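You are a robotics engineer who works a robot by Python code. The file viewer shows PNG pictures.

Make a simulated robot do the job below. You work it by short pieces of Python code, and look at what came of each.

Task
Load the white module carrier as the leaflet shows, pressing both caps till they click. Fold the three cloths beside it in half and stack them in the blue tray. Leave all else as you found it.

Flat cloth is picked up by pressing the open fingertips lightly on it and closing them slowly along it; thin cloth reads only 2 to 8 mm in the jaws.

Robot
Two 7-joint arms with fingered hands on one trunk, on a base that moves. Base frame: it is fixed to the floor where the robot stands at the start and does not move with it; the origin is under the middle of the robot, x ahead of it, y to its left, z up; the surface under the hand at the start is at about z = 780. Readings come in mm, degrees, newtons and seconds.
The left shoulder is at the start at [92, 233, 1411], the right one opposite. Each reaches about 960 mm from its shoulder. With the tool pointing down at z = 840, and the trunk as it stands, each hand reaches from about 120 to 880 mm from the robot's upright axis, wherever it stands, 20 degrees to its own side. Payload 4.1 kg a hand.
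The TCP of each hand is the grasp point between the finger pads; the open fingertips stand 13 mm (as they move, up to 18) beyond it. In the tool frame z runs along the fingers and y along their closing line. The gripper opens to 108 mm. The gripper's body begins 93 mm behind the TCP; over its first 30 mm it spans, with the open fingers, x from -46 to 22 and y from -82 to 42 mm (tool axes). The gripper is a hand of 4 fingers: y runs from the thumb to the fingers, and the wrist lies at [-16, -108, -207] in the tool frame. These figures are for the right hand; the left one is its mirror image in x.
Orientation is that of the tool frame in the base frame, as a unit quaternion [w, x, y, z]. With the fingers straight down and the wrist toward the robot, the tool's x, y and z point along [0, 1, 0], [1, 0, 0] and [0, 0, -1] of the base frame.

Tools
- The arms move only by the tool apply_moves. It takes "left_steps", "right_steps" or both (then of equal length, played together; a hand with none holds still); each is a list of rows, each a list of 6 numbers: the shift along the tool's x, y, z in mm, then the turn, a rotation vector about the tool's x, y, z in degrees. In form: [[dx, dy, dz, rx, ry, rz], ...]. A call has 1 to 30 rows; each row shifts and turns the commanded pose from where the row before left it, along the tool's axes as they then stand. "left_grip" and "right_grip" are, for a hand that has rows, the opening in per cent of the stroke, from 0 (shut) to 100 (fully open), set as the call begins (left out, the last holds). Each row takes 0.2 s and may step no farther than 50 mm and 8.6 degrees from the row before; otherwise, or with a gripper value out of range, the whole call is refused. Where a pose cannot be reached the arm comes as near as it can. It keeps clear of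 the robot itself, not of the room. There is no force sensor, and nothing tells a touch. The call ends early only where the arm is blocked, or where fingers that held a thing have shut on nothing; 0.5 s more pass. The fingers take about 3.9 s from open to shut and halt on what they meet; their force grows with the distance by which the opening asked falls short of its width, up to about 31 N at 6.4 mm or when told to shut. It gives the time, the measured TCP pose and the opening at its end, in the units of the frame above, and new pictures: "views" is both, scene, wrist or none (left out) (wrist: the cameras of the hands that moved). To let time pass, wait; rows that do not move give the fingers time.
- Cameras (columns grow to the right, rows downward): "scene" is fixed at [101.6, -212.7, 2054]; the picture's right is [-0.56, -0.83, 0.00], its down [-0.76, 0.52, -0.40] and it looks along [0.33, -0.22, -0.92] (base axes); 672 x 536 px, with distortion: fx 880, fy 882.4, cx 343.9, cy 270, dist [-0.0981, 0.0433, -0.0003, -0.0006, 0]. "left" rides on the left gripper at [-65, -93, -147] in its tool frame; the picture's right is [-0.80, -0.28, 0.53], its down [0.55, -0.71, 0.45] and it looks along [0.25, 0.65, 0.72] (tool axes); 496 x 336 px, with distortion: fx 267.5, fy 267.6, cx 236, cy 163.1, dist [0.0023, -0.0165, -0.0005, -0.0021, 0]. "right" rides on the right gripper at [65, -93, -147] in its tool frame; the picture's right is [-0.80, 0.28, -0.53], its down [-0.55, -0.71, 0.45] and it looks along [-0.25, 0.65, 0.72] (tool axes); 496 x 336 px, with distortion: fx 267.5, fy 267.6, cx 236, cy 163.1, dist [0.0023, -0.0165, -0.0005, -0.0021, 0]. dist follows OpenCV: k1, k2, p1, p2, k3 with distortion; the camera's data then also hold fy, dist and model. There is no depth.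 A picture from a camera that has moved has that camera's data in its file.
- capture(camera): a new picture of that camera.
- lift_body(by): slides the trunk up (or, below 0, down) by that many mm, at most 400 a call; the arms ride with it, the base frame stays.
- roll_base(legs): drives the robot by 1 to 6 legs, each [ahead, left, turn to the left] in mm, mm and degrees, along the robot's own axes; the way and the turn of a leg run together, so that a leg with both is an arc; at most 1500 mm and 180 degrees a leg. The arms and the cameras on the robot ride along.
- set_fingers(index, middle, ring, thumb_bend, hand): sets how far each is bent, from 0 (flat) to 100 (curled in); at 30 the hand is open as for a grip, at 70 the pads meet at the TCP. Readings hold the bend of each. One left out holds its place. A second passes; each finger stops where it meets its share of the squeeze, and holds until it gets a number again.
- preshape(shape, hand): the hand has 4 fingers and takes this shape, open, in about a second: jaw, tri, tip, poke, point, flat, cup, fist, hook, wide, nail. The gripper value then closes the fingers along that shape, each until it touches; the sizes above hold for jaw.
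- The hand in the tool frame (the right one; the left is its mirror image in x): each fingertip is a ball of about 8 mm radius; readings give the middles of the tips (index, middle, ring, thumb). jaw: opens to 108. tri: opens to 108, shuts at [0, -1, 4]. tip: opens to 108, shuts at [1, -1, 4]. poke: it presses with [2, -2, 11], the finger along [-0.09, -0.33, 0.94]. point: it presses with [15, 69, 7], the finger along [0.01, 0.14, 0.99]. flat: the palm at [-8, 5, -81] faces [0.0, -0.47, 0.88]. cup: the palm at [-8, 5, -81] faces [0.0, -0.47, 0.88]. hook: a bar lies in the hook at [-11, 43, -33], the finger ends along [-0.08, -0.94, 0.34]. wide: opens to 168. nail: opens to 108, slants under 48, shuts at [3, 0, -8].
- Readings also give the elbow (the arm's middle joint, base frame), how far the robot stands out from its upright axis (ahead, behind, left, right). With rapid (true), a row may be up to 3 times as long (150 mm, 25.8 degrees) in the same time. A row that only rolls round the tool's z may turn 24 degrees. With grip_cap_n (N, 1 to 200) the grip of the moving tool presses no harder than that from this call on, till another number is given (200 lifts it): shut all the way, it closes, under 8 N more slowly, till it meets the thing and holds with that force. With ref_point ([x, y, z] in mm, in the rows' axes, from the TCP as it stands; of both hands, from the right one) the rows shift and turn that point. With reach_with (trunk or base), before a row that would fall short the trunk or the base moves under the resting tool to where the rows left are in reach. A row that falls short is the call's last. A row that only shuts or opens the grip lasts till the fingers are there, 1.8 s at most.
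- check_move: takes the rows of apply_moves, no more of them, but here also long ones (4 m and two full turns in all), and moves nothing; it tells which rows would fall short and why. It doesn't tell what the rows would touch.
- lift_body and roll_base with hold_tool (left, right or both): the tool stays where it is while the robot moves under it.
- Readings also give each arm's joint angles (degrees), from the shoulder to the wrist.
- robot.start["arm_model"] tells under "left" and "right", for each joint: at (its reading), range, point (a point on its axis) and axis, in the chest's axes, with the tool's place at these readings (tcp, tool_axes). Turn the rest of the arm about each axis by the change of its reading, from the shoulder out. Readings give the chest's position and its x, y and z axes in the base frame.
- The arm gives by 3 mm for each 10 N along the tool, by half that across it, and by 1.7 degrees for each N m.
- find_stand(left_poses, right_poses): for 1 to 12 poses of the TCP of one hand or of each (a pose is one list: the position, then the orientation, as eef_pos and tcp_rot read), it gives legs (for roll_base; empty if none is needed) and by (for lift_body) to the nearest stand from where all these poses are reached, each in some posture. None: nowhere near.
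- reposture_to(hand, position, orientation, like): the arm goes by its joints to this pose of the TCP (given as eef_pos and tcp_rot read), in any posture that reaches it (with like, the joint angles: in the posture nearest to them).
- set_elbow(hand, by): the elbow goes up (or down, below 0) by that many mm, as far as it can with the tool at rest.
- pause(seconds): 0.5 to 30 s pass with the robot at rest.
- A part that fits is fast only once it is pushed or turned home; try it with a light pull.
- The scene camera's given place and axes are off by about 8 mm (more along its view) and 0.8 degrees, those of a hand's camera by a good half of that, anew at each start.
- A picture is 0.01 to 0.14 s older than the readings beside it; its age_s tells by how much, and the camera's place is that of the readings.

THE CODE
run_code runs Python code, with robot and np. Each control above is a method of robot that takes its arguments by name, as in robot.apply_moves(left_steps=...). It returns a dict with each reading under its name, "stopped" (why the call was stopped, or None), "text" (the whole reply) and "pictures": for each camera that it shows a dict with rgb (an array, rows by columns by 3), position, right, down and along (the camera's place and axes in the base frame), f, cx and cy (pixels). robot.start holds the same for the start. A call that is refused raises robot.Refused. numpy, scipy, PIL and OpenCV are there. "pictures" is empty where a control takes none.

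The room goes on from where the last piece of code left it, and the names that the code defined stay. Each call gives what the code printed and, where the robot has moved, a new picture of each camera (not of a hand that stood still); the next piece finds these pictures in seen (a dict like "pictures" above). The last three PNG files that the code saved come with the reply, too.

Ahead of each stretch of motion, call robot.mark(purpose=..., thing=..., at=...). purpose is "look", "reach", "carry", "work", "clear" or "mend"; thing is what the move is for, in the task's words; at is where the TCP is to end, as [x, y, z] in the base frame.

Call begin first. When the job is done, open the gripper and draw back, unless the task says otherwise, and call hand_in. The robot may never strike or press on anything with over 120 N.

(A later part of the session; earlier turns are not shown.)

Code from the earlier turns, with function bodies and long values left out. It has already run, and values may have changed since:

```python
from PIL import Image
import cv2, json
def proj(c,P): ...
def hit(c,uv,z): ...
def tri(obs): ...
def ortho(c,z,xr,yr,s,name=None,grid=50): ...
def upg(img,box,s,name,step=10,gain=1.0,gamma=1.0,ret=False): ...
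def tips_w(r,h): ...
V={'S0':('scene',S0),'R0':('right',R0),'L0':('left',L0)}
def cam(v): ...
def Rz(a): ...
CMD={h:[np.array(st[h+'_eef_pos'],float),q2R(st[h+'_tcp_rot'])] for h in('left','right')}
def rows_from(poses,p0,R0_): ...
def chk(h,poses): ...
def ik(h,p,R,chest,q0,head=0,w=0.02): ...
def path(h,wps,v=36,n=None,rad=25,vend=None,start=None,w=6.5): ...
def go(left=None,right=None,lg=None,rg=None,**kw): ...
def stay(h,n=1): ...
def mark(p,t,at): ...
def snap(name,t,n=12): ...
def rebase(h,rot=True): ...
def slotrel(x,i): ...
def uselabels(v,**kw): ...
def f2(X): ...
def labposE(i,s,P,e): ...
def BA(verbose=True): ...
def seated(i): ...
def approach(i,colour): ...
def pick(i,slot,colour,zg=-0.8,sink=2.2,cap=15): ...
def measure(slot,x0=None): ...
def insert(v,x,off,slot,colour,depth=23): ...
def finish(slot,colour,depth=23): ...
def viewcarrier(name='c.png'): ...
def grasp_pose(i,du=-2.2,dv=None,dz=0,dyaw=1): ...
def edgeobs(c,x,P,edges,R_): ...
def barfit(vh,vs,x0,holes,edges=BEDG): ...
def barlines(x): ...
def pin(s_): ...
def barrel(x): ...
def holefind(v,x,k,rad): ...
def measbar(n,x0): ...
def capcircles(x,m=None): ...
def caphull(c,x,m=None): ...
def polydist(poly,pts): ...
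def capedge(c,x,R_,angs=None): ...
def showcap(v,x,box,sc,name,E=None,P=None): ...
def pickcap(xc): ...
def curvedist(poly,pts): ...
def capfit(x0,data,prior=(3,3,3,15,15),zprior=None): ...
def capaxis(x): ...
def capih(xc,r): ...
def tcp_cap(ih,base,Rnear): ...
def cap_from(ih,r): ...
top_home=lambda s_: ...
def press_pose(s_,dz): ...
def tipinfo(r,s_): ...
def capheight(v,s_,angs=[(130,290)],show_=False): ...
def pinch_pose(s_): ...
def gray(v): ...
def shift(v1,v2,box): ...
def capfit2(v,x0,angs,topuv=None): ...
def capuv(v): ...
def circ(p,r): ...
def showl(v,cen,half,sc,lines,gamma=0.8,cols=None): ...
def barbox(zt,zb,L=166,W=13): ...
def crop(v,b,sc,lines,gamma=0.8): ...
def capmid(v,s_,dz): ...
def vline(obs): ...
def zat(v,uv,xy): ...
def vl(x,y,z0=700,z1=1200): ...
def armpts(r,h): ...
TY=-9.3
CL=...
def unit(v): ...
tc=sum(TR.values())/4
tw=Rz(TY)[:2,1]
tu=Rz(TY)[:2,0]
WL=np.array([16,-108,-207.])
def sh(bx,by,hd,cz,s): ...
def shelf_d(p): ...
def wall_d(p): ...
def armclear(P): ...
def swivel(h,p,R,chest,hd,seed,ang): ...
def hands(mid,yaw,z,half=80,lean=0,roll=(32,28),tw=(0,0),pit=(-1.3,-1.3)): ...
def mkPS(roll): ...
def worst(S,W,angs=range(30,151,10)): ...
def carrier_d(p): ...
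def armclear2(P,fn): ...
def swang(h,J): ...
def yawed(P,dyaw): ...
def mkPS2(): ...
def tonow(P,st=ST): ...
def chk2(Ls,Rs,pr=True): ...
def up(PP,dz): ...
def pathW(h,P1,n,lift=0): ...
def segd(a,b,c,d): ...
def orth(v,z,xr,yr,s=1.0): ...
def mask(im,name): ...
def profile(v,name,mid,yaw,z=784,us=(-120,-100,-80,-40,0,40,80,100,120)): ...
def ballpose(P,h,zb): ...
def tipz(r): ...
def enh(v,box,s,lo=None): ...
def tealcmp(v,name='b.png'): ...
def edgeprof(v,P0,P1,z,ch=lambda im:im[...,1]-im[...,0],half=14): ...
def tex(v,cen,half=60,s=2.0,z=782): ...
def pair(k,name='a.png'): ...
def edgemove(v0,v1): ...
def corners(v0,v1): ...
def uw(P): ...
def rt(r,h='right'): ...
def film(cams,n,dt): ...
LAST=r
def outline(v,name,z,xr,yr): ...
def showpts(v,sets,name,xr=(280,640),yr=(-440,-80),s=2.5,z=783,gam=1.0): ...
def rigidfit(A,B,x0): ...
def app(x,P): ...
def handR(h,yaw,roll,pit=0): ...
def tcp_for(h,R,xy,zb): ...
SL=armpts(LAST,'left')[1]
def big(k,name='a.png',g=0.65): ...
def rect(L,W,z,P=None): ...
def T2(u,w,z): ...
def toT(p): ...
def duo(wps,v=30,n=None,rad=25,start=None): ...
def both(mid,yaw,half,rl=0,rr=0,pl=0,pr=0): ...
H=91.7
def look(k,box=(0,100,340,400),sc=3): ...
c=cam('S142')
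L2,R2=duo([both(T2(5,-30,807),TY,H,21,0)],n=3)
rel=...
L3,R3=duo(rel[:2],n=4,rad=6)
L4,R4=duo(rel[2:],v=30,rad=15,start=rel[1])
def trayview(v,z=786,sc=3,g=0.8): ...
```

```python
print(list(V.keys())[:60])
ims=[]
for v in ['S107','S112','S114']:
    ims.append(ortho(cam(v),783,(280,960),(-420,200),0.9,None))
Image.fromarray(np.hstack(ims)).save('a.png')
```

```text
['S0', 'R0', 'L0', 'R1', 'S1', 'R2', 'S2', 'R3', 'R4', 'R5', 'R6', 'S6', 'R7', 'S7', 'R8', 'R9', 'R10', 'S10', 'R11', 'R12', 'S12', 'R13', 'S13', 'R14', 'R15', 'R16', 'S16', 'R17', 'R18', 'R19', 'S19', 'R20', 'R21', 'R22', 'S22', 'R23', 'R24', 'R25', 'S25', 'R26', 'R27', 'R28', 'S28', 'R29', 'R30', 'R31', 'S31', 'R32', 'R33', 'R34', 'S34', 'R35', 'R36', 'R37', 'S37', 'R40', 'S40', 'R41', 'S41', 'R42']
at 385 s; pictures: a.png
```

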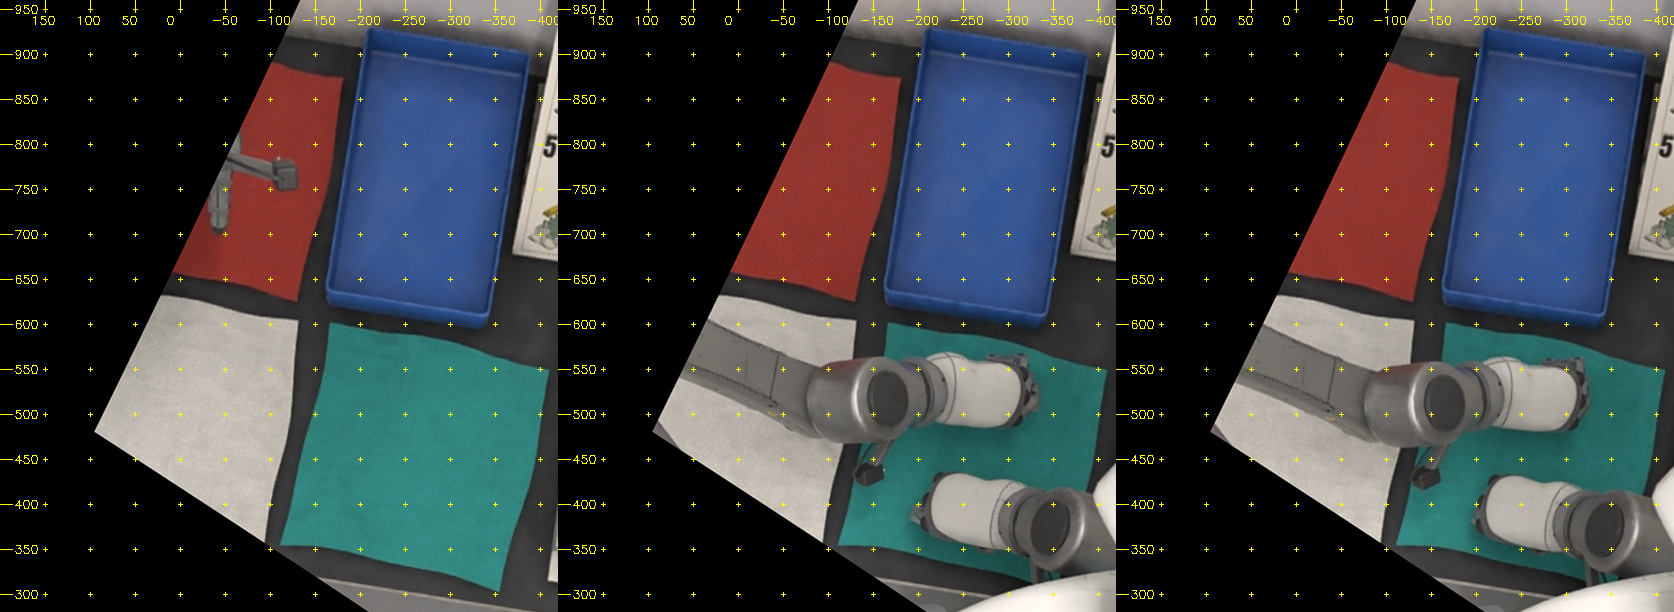

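```python
print(LAST['text'])
pw=(np.array([510,-88,793.]),handR('right',82,0)); pl=(np.array([482,108,793.]),handR('left',82,0))
rp=path('right',[((560,-130,900),handR('right',45,0)),(pw[0]+[0,0,40],pw[1]),pw],v=40)
print(len(rp)); chk('right',rp)
chest=np.array(LAST['chest position']); q=np.array(LAST['right_joint angles'])
for p,R in rp[::2]+[pw]:
    q,err,P=ik('right',p,R,chest,q,7.7); print(p.round(),q.round(),round(err,1),P[3].round(),P[5].round())
```

```text
time_s: 384.7
left_eef_pos: [819.4, -263.3, 927.5]
left_tcp_rot: [0.013, 0.979, -0.077, 0.186]
left_gripper_width: 25.5
left_shape: jaw
left_bend: [60.0, 60.0, 60.0, 61.0]
left_fingertips: [[-9.2, 20.7, 4.5], [10.9, 21.4, 4.5], [28.1, 20.7, -0.4], [0.9, -20.8, 3.2]]
left_joint angles: [92.0, 36.6, -117.1, 69.6, -9.2, 31.9, 63.9]
left_elbow: [516.0, 24.0, 1269.0]
right_eef_pos: [639.1, -230.8, 924.9]
right_tcp_rot: [0.001, 0.078, 0.997, -0.004]
right_gripper_width: 26.4
right_shape: jaw
right_bend: [61.0, 60.0, 60.0, 60.0]
right_fingertips: [[8.5, 19.9, 4.0], [-10.4, 20.6, 4.8], [-28.3, 20.3, 0.1], [-0.9, -22.5, 3.2]]
right_joint angles: [102.6, 37.1, -120.5, 113.4, 42.0, -13.4, 61.6]
right_elbow: [594.0, -613.0, 1337.0]
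left joints allow a turn about the tool's z of: [170.0, -60.0]
right joints allow a turn about the tool's z of: [140.0, -80.0]
trunk travel left (down, up): [-726.0, 214.0]
robot x, y, heading: [102.1, -362.9, 7.7]
stands out: [750.0, 290.0, 410.0, 390.0]
chest position: [107.8, -362.9, 1218.7]
chest axes: [[0.9912, 0.1325, -0.0051], [-0.1325, 0.9912, -0.0001], [0.0051, 0.0008, 1.0]]
19
[ 637. -231.  924.] [ 102.   37. -121.  113.   42.  -11.   60.] 0.0 [ 596. -611. 1336.] [ 639. -340. 1131.]
[ 623. -213.  920.] [ 106.   32. -126.  110.   42.   -2.   57.] 0.0 [ 593. -574. 1352.] [ 643. -321. 1127.]
[ 605. -189.  914.] [ 110.   25. -132.  104.   40.   10.   55.] 0.0 [ 585. -523. 1364.] [ 647. -291. 1121.]
[ 587. -166.  909.] [ 112.   18. -135.   98.   36.   21.   53.] 0.0 [ 575. -477. 1365.] [ 650. -256. 1116.]
[ 570. -142.  903.] [ 114.   12. -137.   91.   32.   31.   52.] 0.0 [ 563. -435. 1357.] [ 650. -217. 1110.]
[ 552. -123.  890.] [ 113.    5. -139.   84.   29.   40.   49.] 0.0 [ 552. -399. 1339.] [ 646. -179. 1097.]
[ 536. -110.  867.] [ 111.   -1. -141.   75.   25.   49.   45.] 0.0 [ 540. -368. 1311.] [ 639. -144. 1074.]
[519. -96. 845.] [ 109.   -8. -143.   66.   21.   57.   41.] 0.0 [ 523. -339. 1279.] [ 628. -107. 1052.]
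[510. -88. 814.] [ 105.  -13. -146.   58.   19.   62.   38.] 0.0 [ 512. -323. 1241.] [ 619.  -87. 1021.]
[510. -88. 793.] [ 101.  -14. -147.   55.   18.   62.   39.] 0.0 [ 512. -324. 1218.] [ 619.  -87. 1000.]
[510. -88. 793.] [ 101.  -14. -147.   55.   18.   62.   39.] 0.0 [ 512. -324. 1218.] [ 619.  -87. 1000.]
at 385 s; pictures: scene
```

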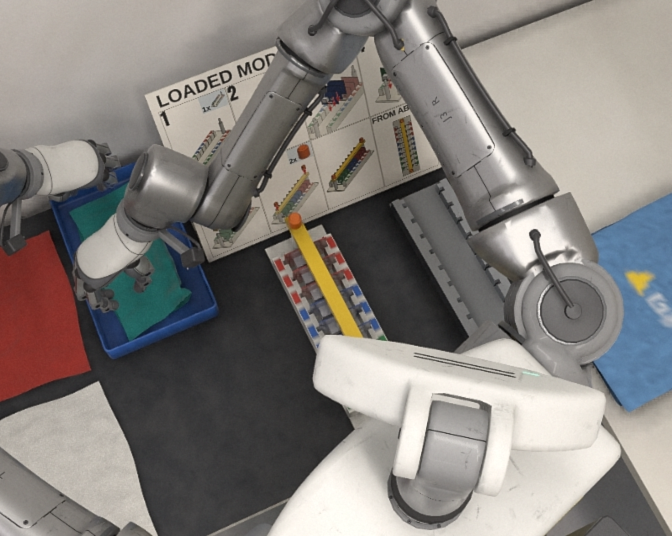

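```python
print(robot.check_move(right_steps=rows_from(rp,*CMD['right']))['text'])
for z in (1000,1120):
    print('z',z,'   y:',list(range(-150,151,30)))
    for x in range(700,299,-50):
        row=[]
        for y in range(-150,151,30):
            W_=np.array([x,y,z],float); d=np.linalg.norm(W_-SL)
            row.append(round(worst(SL,W_)) if 292<d<717 else -99)
        print(x,' '.join('%4d'%a for a in row))
im=np.hstack([ortho(cam(v),784,(320,700),(-180,220),1.6,None) for v in ['R143','R141']]); Image.fromarray(im).save('a.png')
```

```text
every row is in reach
right fingertips at the last pose, as now bent (base frame): [[488.0, -93.0, 788.0], [489.0, -74.0, 788.0], [491.0, -56.0, 792.0], [531.0, -89.0, 789.0]]
z 1000    y: [-150, -120, -90, -60, -30, 0, 30, 60, 90, 120, 150]
700   70   61   52   42   31   19    6   -5  -14  -27  -44
650   57   49   44   37   28   18    9    1  -10  -24  -41
600   48   45   43   40   34   27   21   15    5  -10  -29
550   47   43   43   45   44   40   35   29   25   11  -19
500   45   45   45   46   50   51   49   51   51   27    5
450   44   43   45   49   49   61   71   80   82   63   49
400   45   43   43   46   55   79  101  118  121  107   97
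350   47   44   45   47   73  111  142  164  165  154  146
300  -99  -99  -99  -99  -99  164  198  220  211  202  196
z 1120    y: [-150, -120, -90, -60, -30, 0, 30, 60, 90, 120, 150]
700   50   44   37   29   19    7   -2  -10  -22  -35  -45
650   44   41   37   31   23   18   12    2  -11  -26  -42
600   44   46   45   42   39   38   32   22    8   -9  -28
550   47   54   58   59   59   60   57   48   34   11  -19
500   51   61   70   77   80   81   80   77   53   27    5
450   52   63   76   88   96  100  105  105   82   63   49
400  -99  -99  -99  -99  -99  -99  135  139  121  107   97
350  -99  -99  -99  -99  -99  -99  -99  -99  165  154  146
300  -99  -99  -99  -99  -99  -99  -99  -99  -99  202  196
at 385 s; pictures: scene, a.png
```

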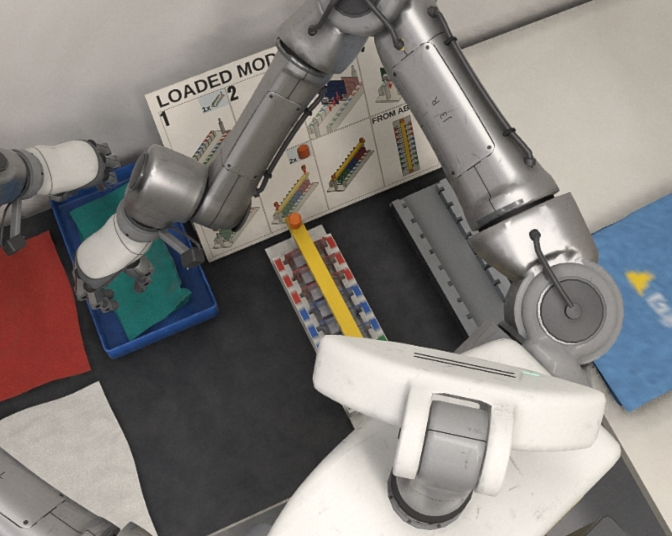

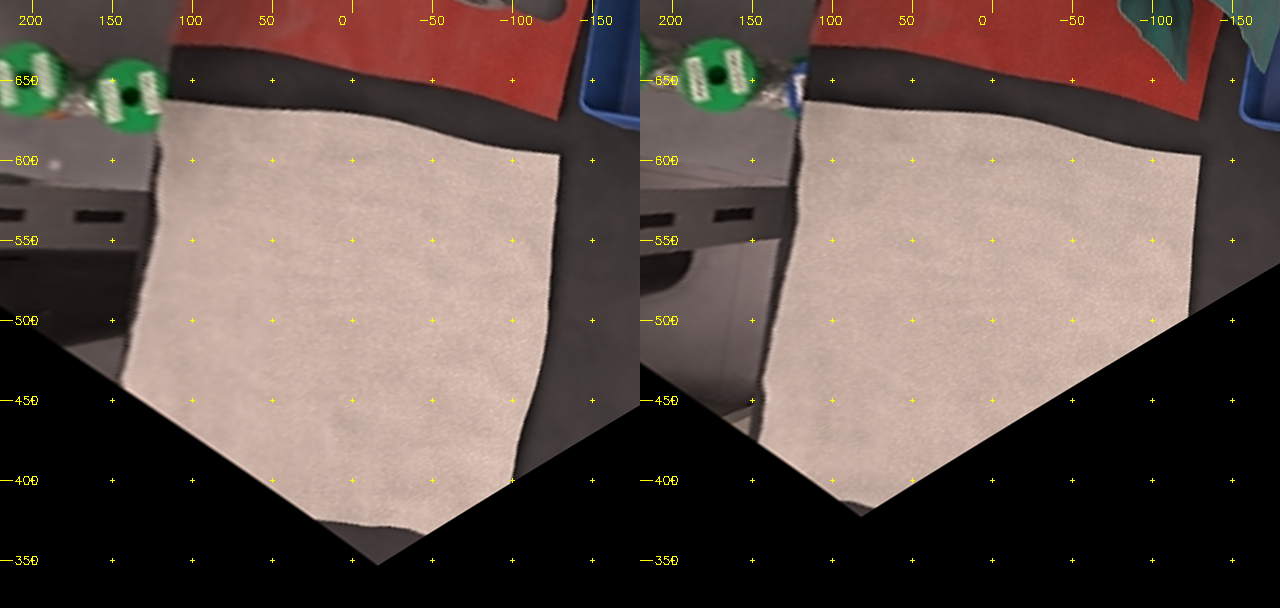

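```python
rebase('left'); rebase('right')
WY=82.0; wc=np.array([497,7.5]); wu=Rz(WY)[:2,0]; wf=Rz(WY-90)[:2,0]
PL0=wc+94*wu+(2-6)*wf; PR0=wc-94*wu+(-1+6)*wf
mS=(CMD['left'][0]+CMD['right'][0])/2
wp=[]
for s in np.linspace(0,1,7)[1:-1]:
    m=mS[:2]+(wc-mS[:2])*s+np.array([-25,-15])*np.sin(np.pi*s); z=925-(925-812)*s**2
    wp.append(both(np.r_[m,z],TY+(WY-TY)*s,93,21*max(0,1-1.4*s),0))
RLw=handR('left',WY,0,-0.3); RRw=handR('right',WY,0,-0.6)
wp.append(((np.r_[PL0,808],RLw),(np.r_[PR0,808],RRw)))
Lp,Rp=duo(wp,v=32,rad=30)
print(len(Lp),PL0,PR0)
for a,b in zip(Lp,Rp):
    w=a[0]+a[1]@WL; print(a[0].round(),b[0].round(),round(np.linalg.norm(a[0]-b[0])),w.round(),round(np.linalg.norm(w-SL)),round(worst(SL,w)))
chk2(Lp,Rp)
```

```text
19 [506.12 101.14] [488.87 -86.28]
[ 814. -257.  927.] [ 633. -230.  925.] 183 [ 769. -142. 1126.] 620 77
[ 802. -242.  926.] [ 621. -228.  924.] 183 [ 755. -131. 1126.] 606 64
[ 784. -220.  923.] [ 601. -224.  923.] 184 [ 733. -113. 1125.] 585 49
[ 764. -196.  921.] [ 581. -220.  920.] 185 [ 710.  -94. 1124.] 562 39
[ 744. -172.  917.] [ 564. -215.  917.] 184 [ 686.  -74. 1122.] 540 32
[ 723. -149.  913.] [ 549. -210.  913.] 185 [ 662.  -55. 1119.] 520 28
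[ 703. -126.  908.] [ 536. -204.  908.] 185 [ 639.  -36. 1115.] 501 27
[ 683. -102.  902.] [ 524. -197.  902.] 184 [ 616.  -16. 1109.] 484 31
[663. -79. 896.] [ 514. -189.  896.] 185 [ 593.    4. 1104.] 469 37
[643. -56. 888.] [ 506. -180.  888.] 184 [ 570.   24. 1096.] 456 44
[624. -33. 880.] [ 500. -170.  880.] 185 [ 548.   45. 1087.] 446 50
[604. -10. 871.] [ 494. -158.  871.] 185 [ 524.   64. 1078.] 436 55
[585.  13. 861.] [ 491. -146.  861.] 184 [ 499.   80. 1068.] 427 62
[566.  35. 850.] [ 488. -132.  850.] 185 [ 475.   95. 1057.] 420 62
[547.  57. 837.] [ 487. -118.  837.] 185 [ 451.  108. 1044.] 414 69
[530.  76. 825.] [ 488. -105.  825.] 185 [ 429.  119. 1032.] 411 82
[517.  89. 816.] [488. -95. 816.] 186 [ 413.  126. 1022.] 410 92
[509.  98. 810.] [489. -89. 810.] 188 [ 404.  131. 1017.] 410 99
[506. 101. 808.] [489. -86. 808.] 188 [ 400.  132. 1014.] 410 102
every row is in reach
at 385 s; pictures: scene
```

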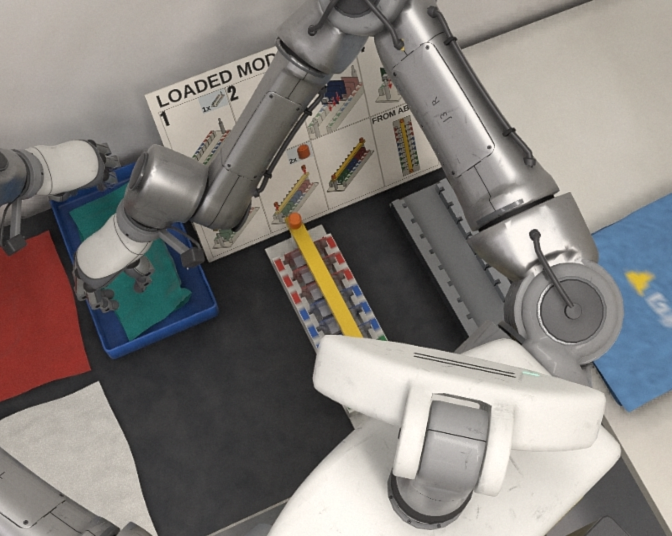

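```python
mark('reach','white cloth',Rp[-1][0])
r=go(left=Lp,right=Rp,lg=97,rg=97)
look(144,box=(0,100,400,536),sc=2)
print(r['left_elbow'],r['right_elbow'],armclear(armpts(r,'left')))
print(tips_w(r,'left').round(1)); print(tips_w(r,'right').round(1))
Image.fromarray(trayview('S144',sc=3)).save('b.png')
```

```text
left t 389.7 pos [507.6 102.4 808.5] err [1.48 1.26 0.5 ] roterr [-0.17  0.2   0.03] w 104.9 q [  58.   92. -115.  119.  -21.  -21.  112.]
right t 389.7 pos [488.7 -86.4 808.2] err [-0.17 -0.12  0.2 ] roterr [-0.2   0.22  0.03] w 105.3 q [  97.   -8. -130.   56.   -4.   60.   52.]
[208.0, 261.0, 1261.0] [534.0, -358.0, 1209.0] 103.90403628252255
[[564.6  84.8 804. ]
 [568.4 103.4 805.4]
 [571.7 122.  809.5]
 [449.9 117.1 805.6]]
[[427.6 -87.  803.5]
 [431.1 -68.4 805.2]
 [432.6 -50.  808.3]
 [549.3 -88.  805.2]]
at 390 s; pictures: scene, right, left, s.png, a.png, b.png
```

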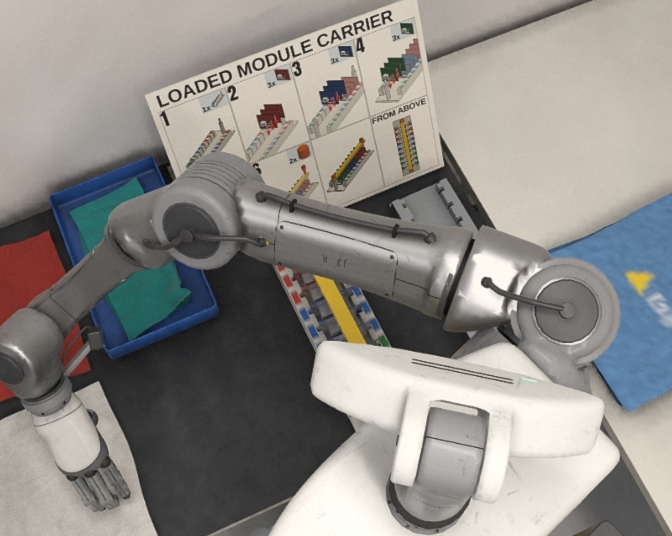

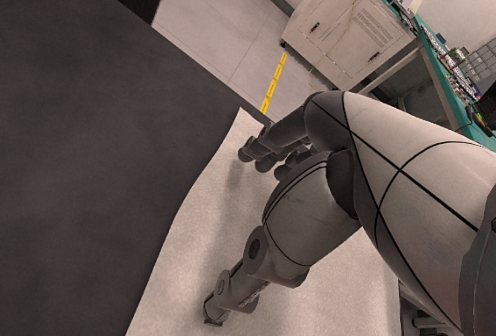

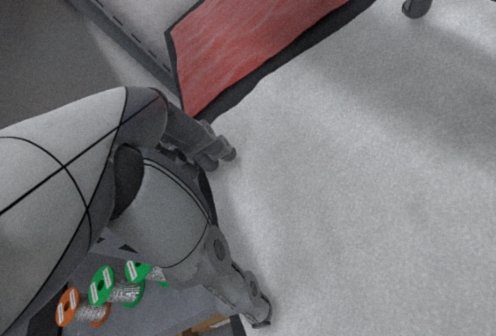

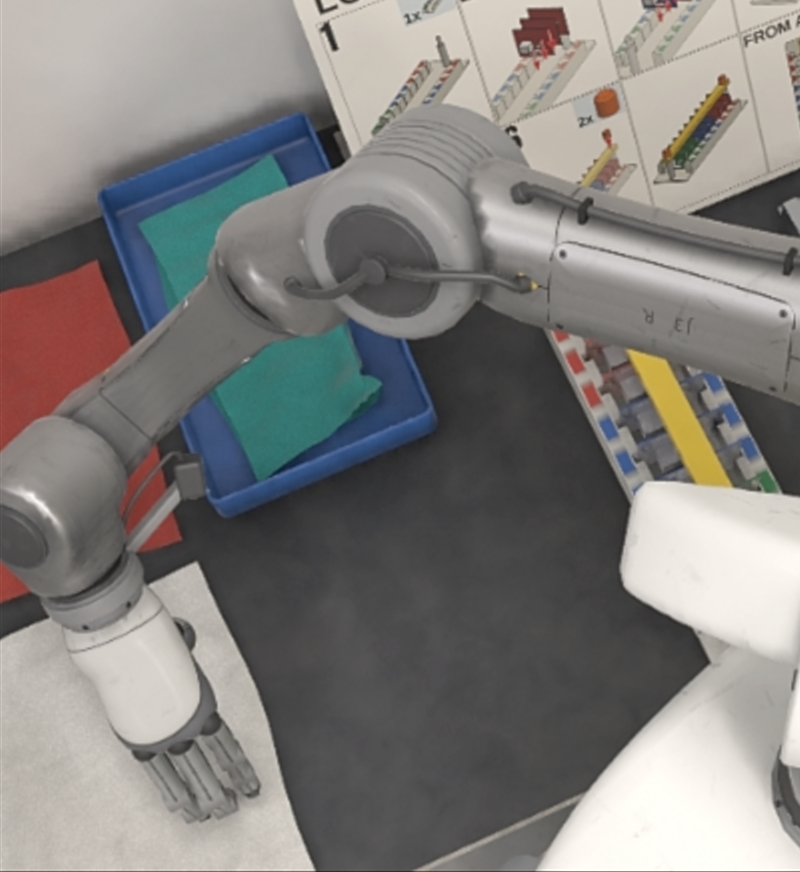

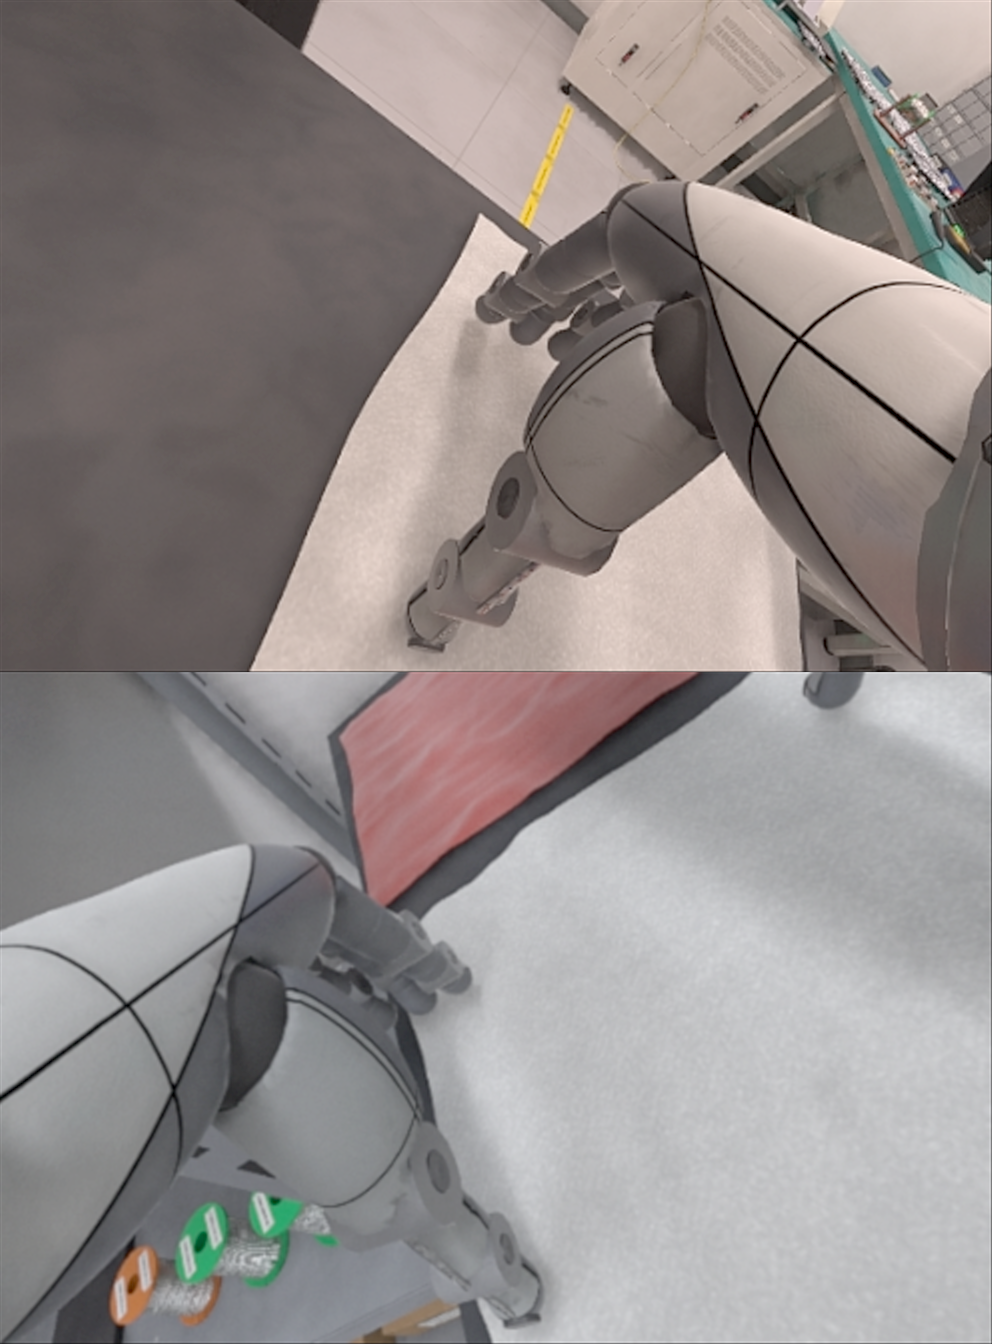

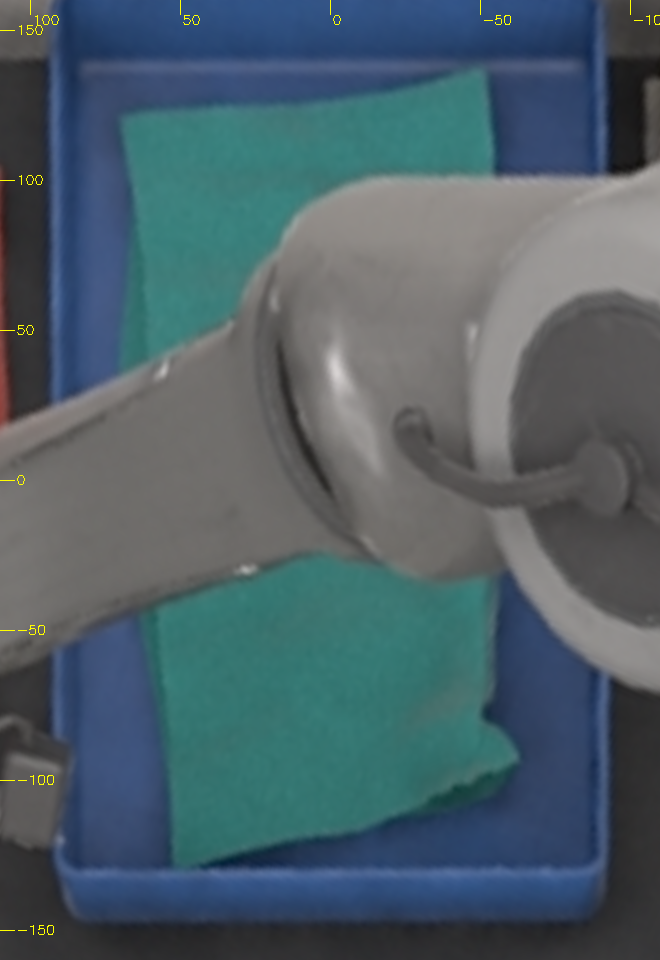

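```python
snap('S144','scene',40)
a=upg(V['S144'][1]['rgb'],np.array([140,260,210,330]),9,None,0,ret=True,gamma=0.8)
b=upg(V['L143'][1]['rgb'],np.array([400,15,470,85]),9,None,0,ret=True,gamma=0.7)
Image.fromarray(np.hstack([a,b])).save('a.png')
print(tri([(cam('S144'),(191.5,292.5)),(cam('L143'),(428,35))]))
```

```text
(array([ 641.22, -319.77,  803.72]), [array([ 0.3, -1. ]), array([ 2.3, -0.4])])
at 390 s; pictures: a.png
```

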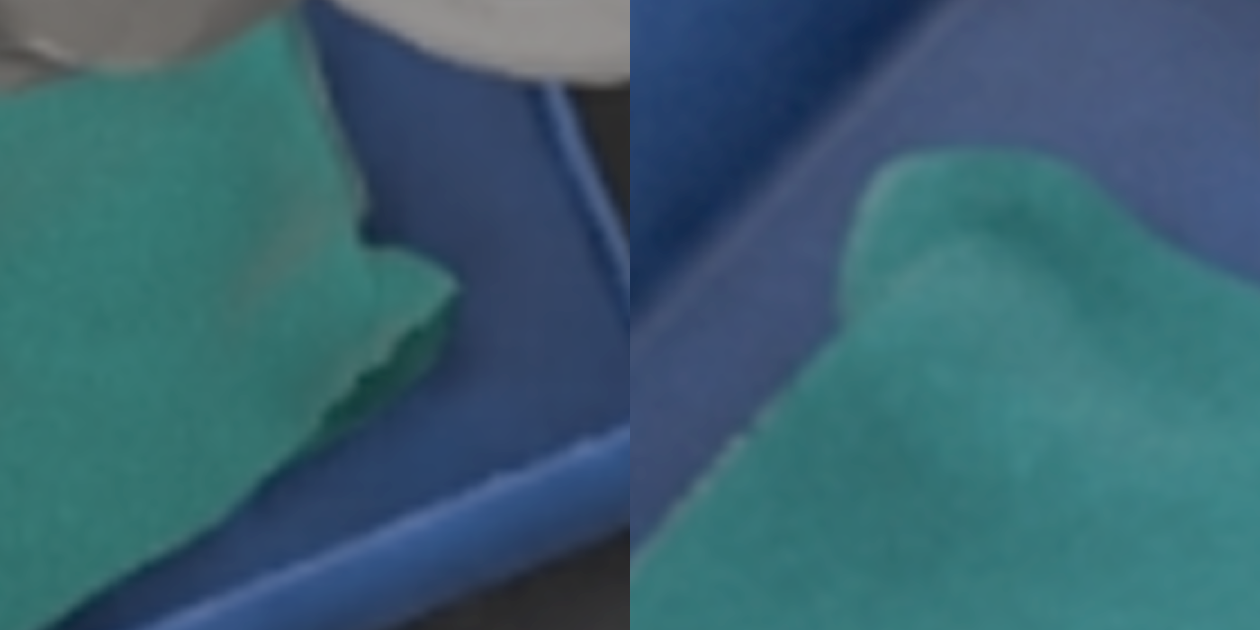

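```python
def lag(r,h): return r[h+'_eef_pos'][2]-CMD[h][0][2]
def setz(h,z): return (np.r_[CMD[h][0][:2],z],CMD[h][1])
base={h:lag(LAST,h) for h in ('left','right')}
mark('reach','white cloth',setz('right',796)[0])
r=go(left=path('left',[setz('left',798.5)],n=2),right=path('right',[setz('right',798.5)],n=2))
print({h:round(lag(r,h)-base[h],2) for h in base}, r['left_bend'],r['right_bend'])
print(tips_w(r,'left')[:,2].round(1),tips_w(r,'right')[:,2].round(1))
```

```text
left t 390.6 pos [507.9 101.9 799.2] err [1.78 0.76 0.7 ] roterr [-0.17  0.2   0.11] w 104.9 q [  57.   91. -114.  117.  -23.  -21.  113.]
right t 390.6 pos [488.5 -86.2 799.5] err [-0.37  0.08  1.  ] roterr [-0.2   0.22  0.03] w 105.3 q [  94.   -8. -128.   54.   -9.   61.   53.]
{'left': np.float64(0.2), 'right': np.float64(0.8)} [32.0, 31.0, 31.0, 31.0] [31.0, 31.0, 31.0, 31.0]
[794.7 796.1 800.2 796.3] [794.8 796.5 799.6 796.5]
at 391 s; pictures: scene, right, left
```

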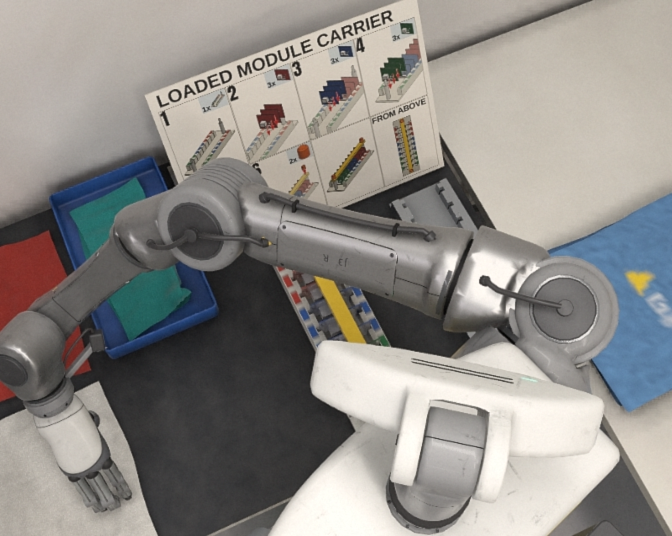

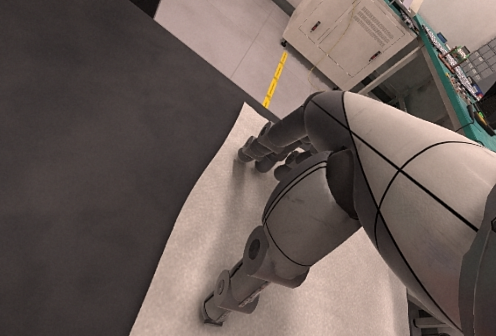

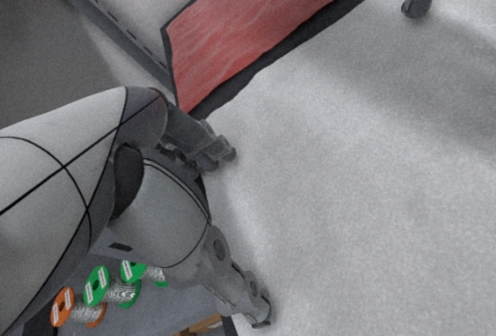

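```python
snap('R145','right'); snap('L145','left')
r=go(left=[setz('left',796.5)],right=[setz('right',796.5)])
print({h:round(lag(r,h)-base[h],2) for h in base}, r['left_bend'],r['right_bend'])
print(tips_w(r,'left')[:,2].round(1),tips_w(r,'right')[:,2].round(1))
print(r['left_fingertips'],r['right_fingertips'])
```

```text
left t 391.1 pos [508.2 102.1 797. ] err [2.08 0.96 0.5 ] roterr [-0.17  0.2   0.11] w 104.9 q [  56.   91. -114.  117.  -23.  -21.  114.]
right t 391.1 pos [488.3 -86.8 797.2] err [-0.57 -0.52  0.7 ] roterr [-0.2   0.22  0.03] w 105.3 q [  94.   -8. -128.   54.   -9.   61.   53.]
{'left': np.float64(0.0), 'right': np.float64(0.5)} [32.0, 31.0, 31.0, 31.0] [31.0, 31.0, 31.0, 31.0]
[792.5 793.9 798.  794.1] [792.5 794.2 797.3 794.2]
[[-9.5, 58.9, 5.0], [9.5, 60.0, 3.6], [28.4, 60.7, -0.4], [6.5, -59.2, 2.4]] [[9.1, 60.3, 5.6], [-9.8, 59.5, 3.8], [-28.2, 60.6, 0.6], [-6.9, -60.3, 2.1]]
at 391 s; pictures: scene
```

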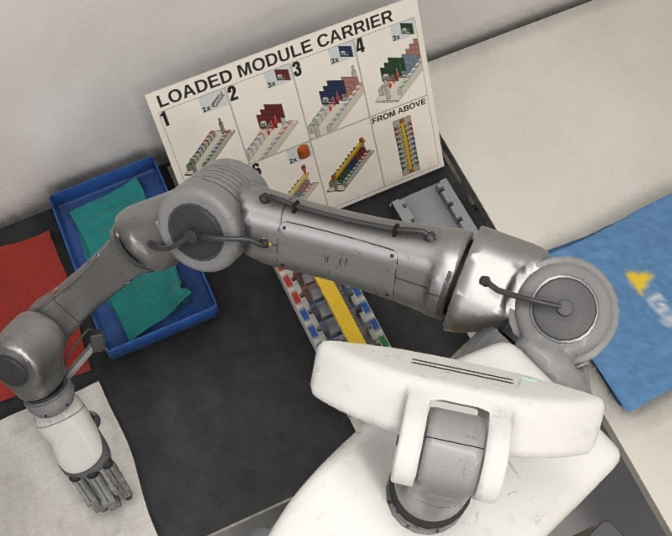

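```python
snap('R146','right'); snap('L146','left')
def stepz(dz,hs=('left','right')):
    z0={h:LAST[h+'_eef_pos'][2] for h in hs}
    r=go(**{h:[setz(h,CMD[h][0][2]-dz)] for h in hs})
    for h in hs: print(h,'moved',round(z0[h]-r[h+'_eef_pos'][2],2),'tips z',tips_w(r,h)[:,2].round(1),r[h+'_fingertips'])
    return r
r=stepz(2.0)
snap('R147','right'); snap('L147','left')
def dif(a,b,g=6):
    return np.clip(128+g*(np.asarray(V[a][1]['rgb'],float)-np.asarray(V[b][1]['rgb'],float)),0,255).astype(np.uint8)
big(147)
```

```text
left t 391.8 pos [507.6 102.4 795. ] err [1.48 1.26 0.5 ] roterr [-0.01  0.18  0.03] w 104.9 q [  56.   91. -113.  117.  -24.  -21.  114.]
right t 391.8 pos [489.  -86.4 795. ] err [ 0.13 -0.12  0.5 ] roterr [-0.2   0.22  0.03] w 105.3 q [  92.   -7. -126.   53.  -13.   62.   55.]
left moved 2.0 tips z [790.3 791.8 795.8 792.3] [[-9.5, 58.9, 5.0], [9.5, 60.0, 3.6], [28.4, 60.7, -0.4], [6.5, -59.2, 2.4]]
right moved 2.2 tips z [790.3 792.  795.1 792. ] [[9.1, 60.3, 5.6], [-9.8, 59.5, 3.8], [-28.2, 60.6, 0.6], [-6.9, -60.3, 2.1]]
at 392 s; pictures: scene, a.png
```

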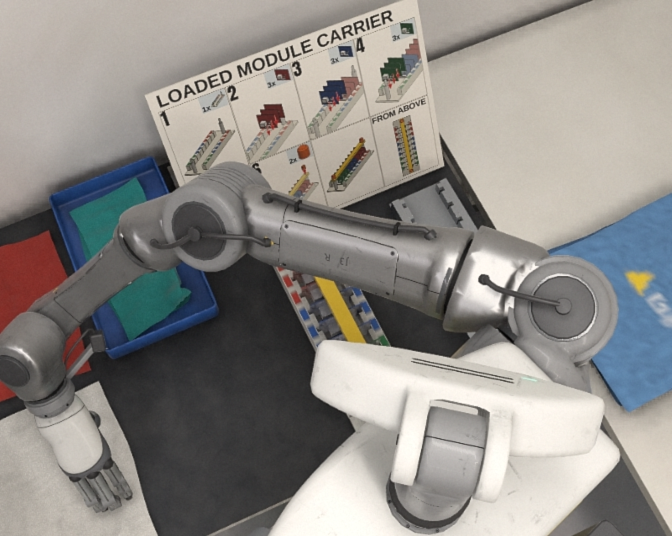

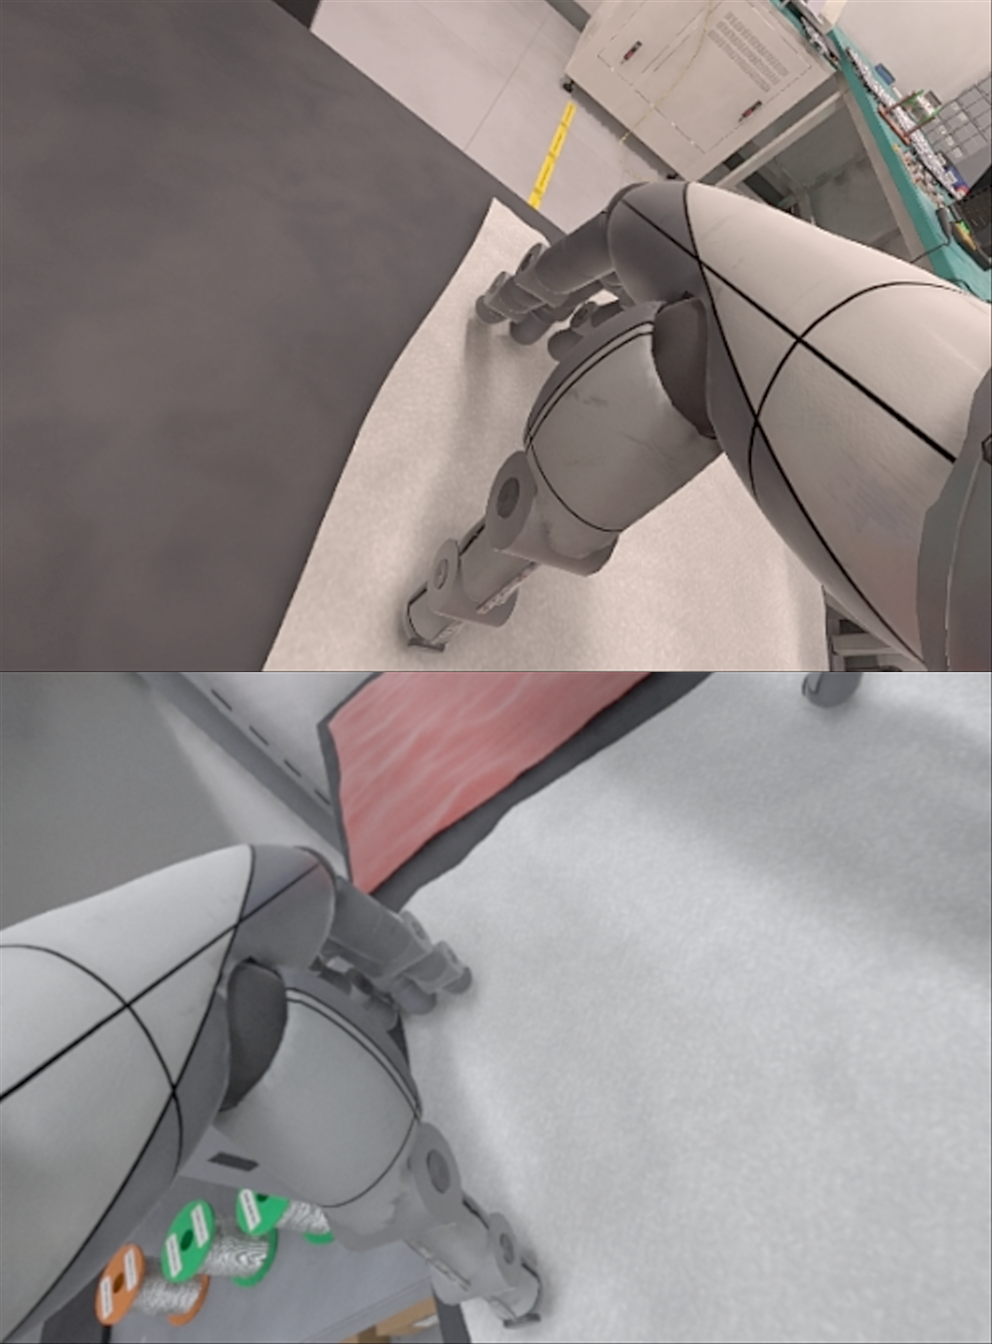

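```python
r=stepz(1.2)
snap('R148','right'); snap('L148','left')
Image.fromarray(np.hstack([dif('R148','R147',4),dif('L148','L147',4)])).resize((1488,504)).save('a.png')
```

```text
left t 392.5 pos [507.5 102.9 793.6] err [1.38 1.76 0.3 ] roterr [-0.01  0.18  0.03] w 104.9 q [  55.   91. -113.  116.  -24.  -21.  114.]
right t 392.5 pos [488.4 -86.3 793.5] err [-0.47 -0.02  0.2 ] roterr [-0.2   0.22  0.11] w 105.3 q [  91.   -7. -124.   52.  -15.   62.   56.]
left moved 1.4 tips z [788.9 790.4 794.4 790.9] [[-9.5, 58.9, 5.0], [9.5, 60.0, 3.6], [28.4, 60.7, -0.4], [6.5, -59.2, 2.4]]
right moved 1.5 tips z [788.8 790.5 793.6 790.5] [[9.1, 60.3, 5.6], [-9.8, 59.5, 3.8], [-28.2, 60.6, 0.6], [-6.9, -60.3, 2.1]]
at 392 s; pictures: scene, a.png
```

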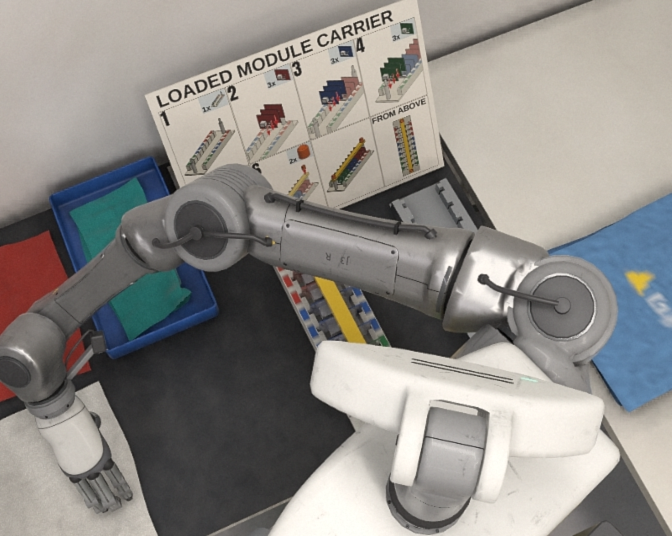

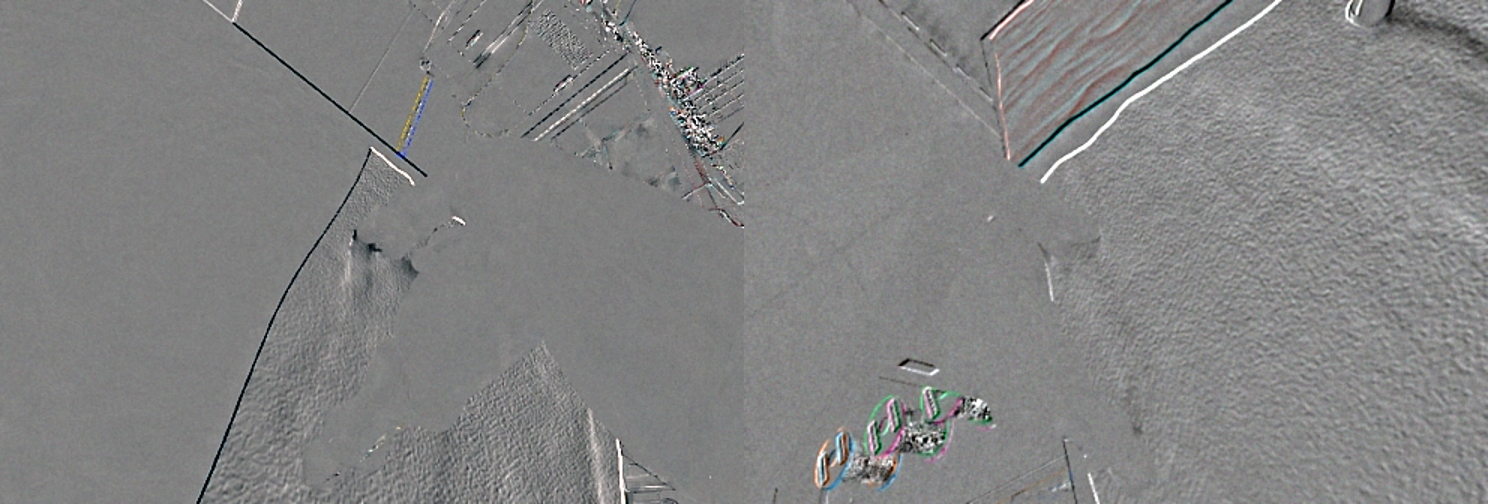

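```python
r=stepz(0.8)
snap('R149','right'); snap('L149','left')
Image.fromarray(np.hstack([dif('R149','R148',4),dif('L149','L148',4)])).resize((1488,504)).save('a.png')
```

```text
left t 392.8 pos [507.1 102.3 793.4] err [0.98 1.16 0.9 ] roterr [-0.09  0.27  0.03] w 104.9 q [  55.   91. -113.  116.  -24.  -21.  114.]
right t 392.8 pos [488.3 -86.5 793.5] err [-0.57 -0.22  1.  ] roterr [-0.2   0.22  0.03] w 105.3 q [  91.   -7. -124.   52.  -15.   62.   56.]
left moved 0.2 tips z [788.8 790.3 794.3 790.6] [[-9.5, 58.9, 5.0], [9.5, 60.0, 3.6], [28.4, 60.7, -0.4], [6.5, -59.2, 2.4]]
right moved 0.0 tips z [788.8 790.5 793.6 790.5] [[9.1, 60.3, 5.6], [-9.8, 59.5, 3.8], [-28.2, 60.6, 0.6], [-6.9, -60.3, 2.1]]
at 393 s; pictures: scene, a.png
```

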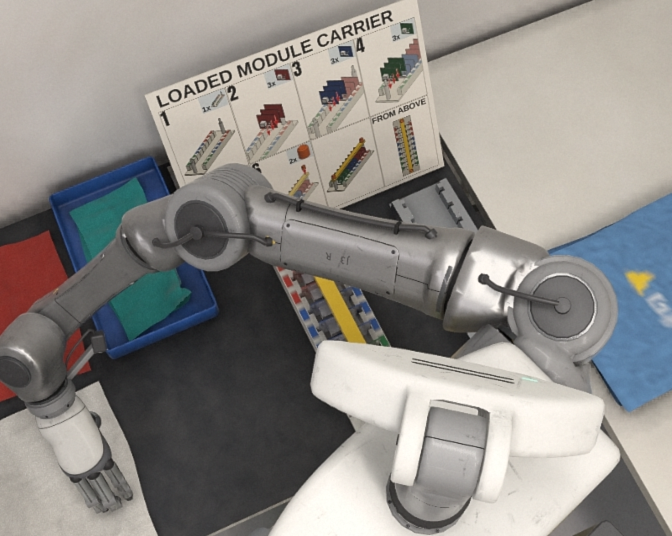

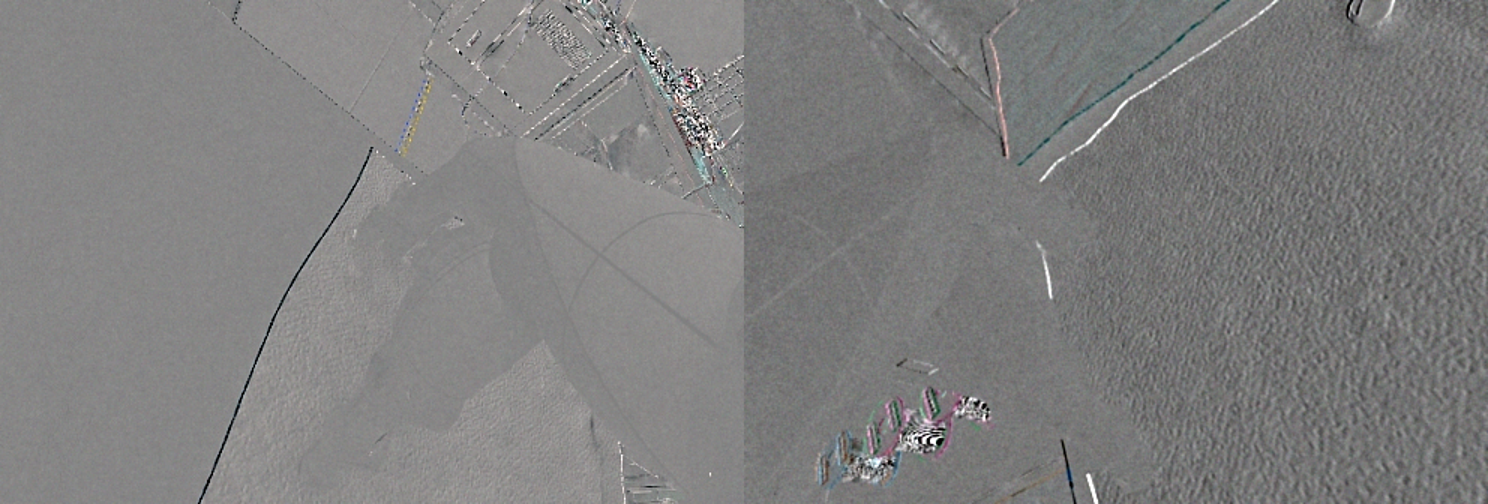

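```python
def pinch(h,shift_mm,n=19):
    p,R=CMD[h]; d=-R[:,1].copy(); d[2]=0; d=unit(d)
    ps=[(p+d*shift_mm*min(1,(k+1)/(n-2)),R) for k in range(n)]
    mark('reach','white cloth' if CL=='white' else 'red cloth',ps[-1][0])
    return go(**{h:ps, ('lg' if h=='left' else 'rg'):0})
CL='white'
r=pinch('right',24)
print(r['stopped'],r['right_fingertips'],r['right_bend'])
look(150,box=(0,300,300,536),sc=3)
```

```text
right t 397.1 pos [511.9 -89.8 793.5] err [-0.74 -0.18  1.  ] roterr [-0.04  0.21  0.03] w 34.4 q [  82.   -6. -109.   43.  -36.   72.   62.]
None [[8.4, 59.1, 4.5], [-10.2, 0.1, 3.5], [-28.2, -0.4, -0.3], [-0.6, -21.0, 2.4]] [31.0, 71.0, 72.0, 62.0]
at 398 s; pictures: scene, right, s.png, a.png
```

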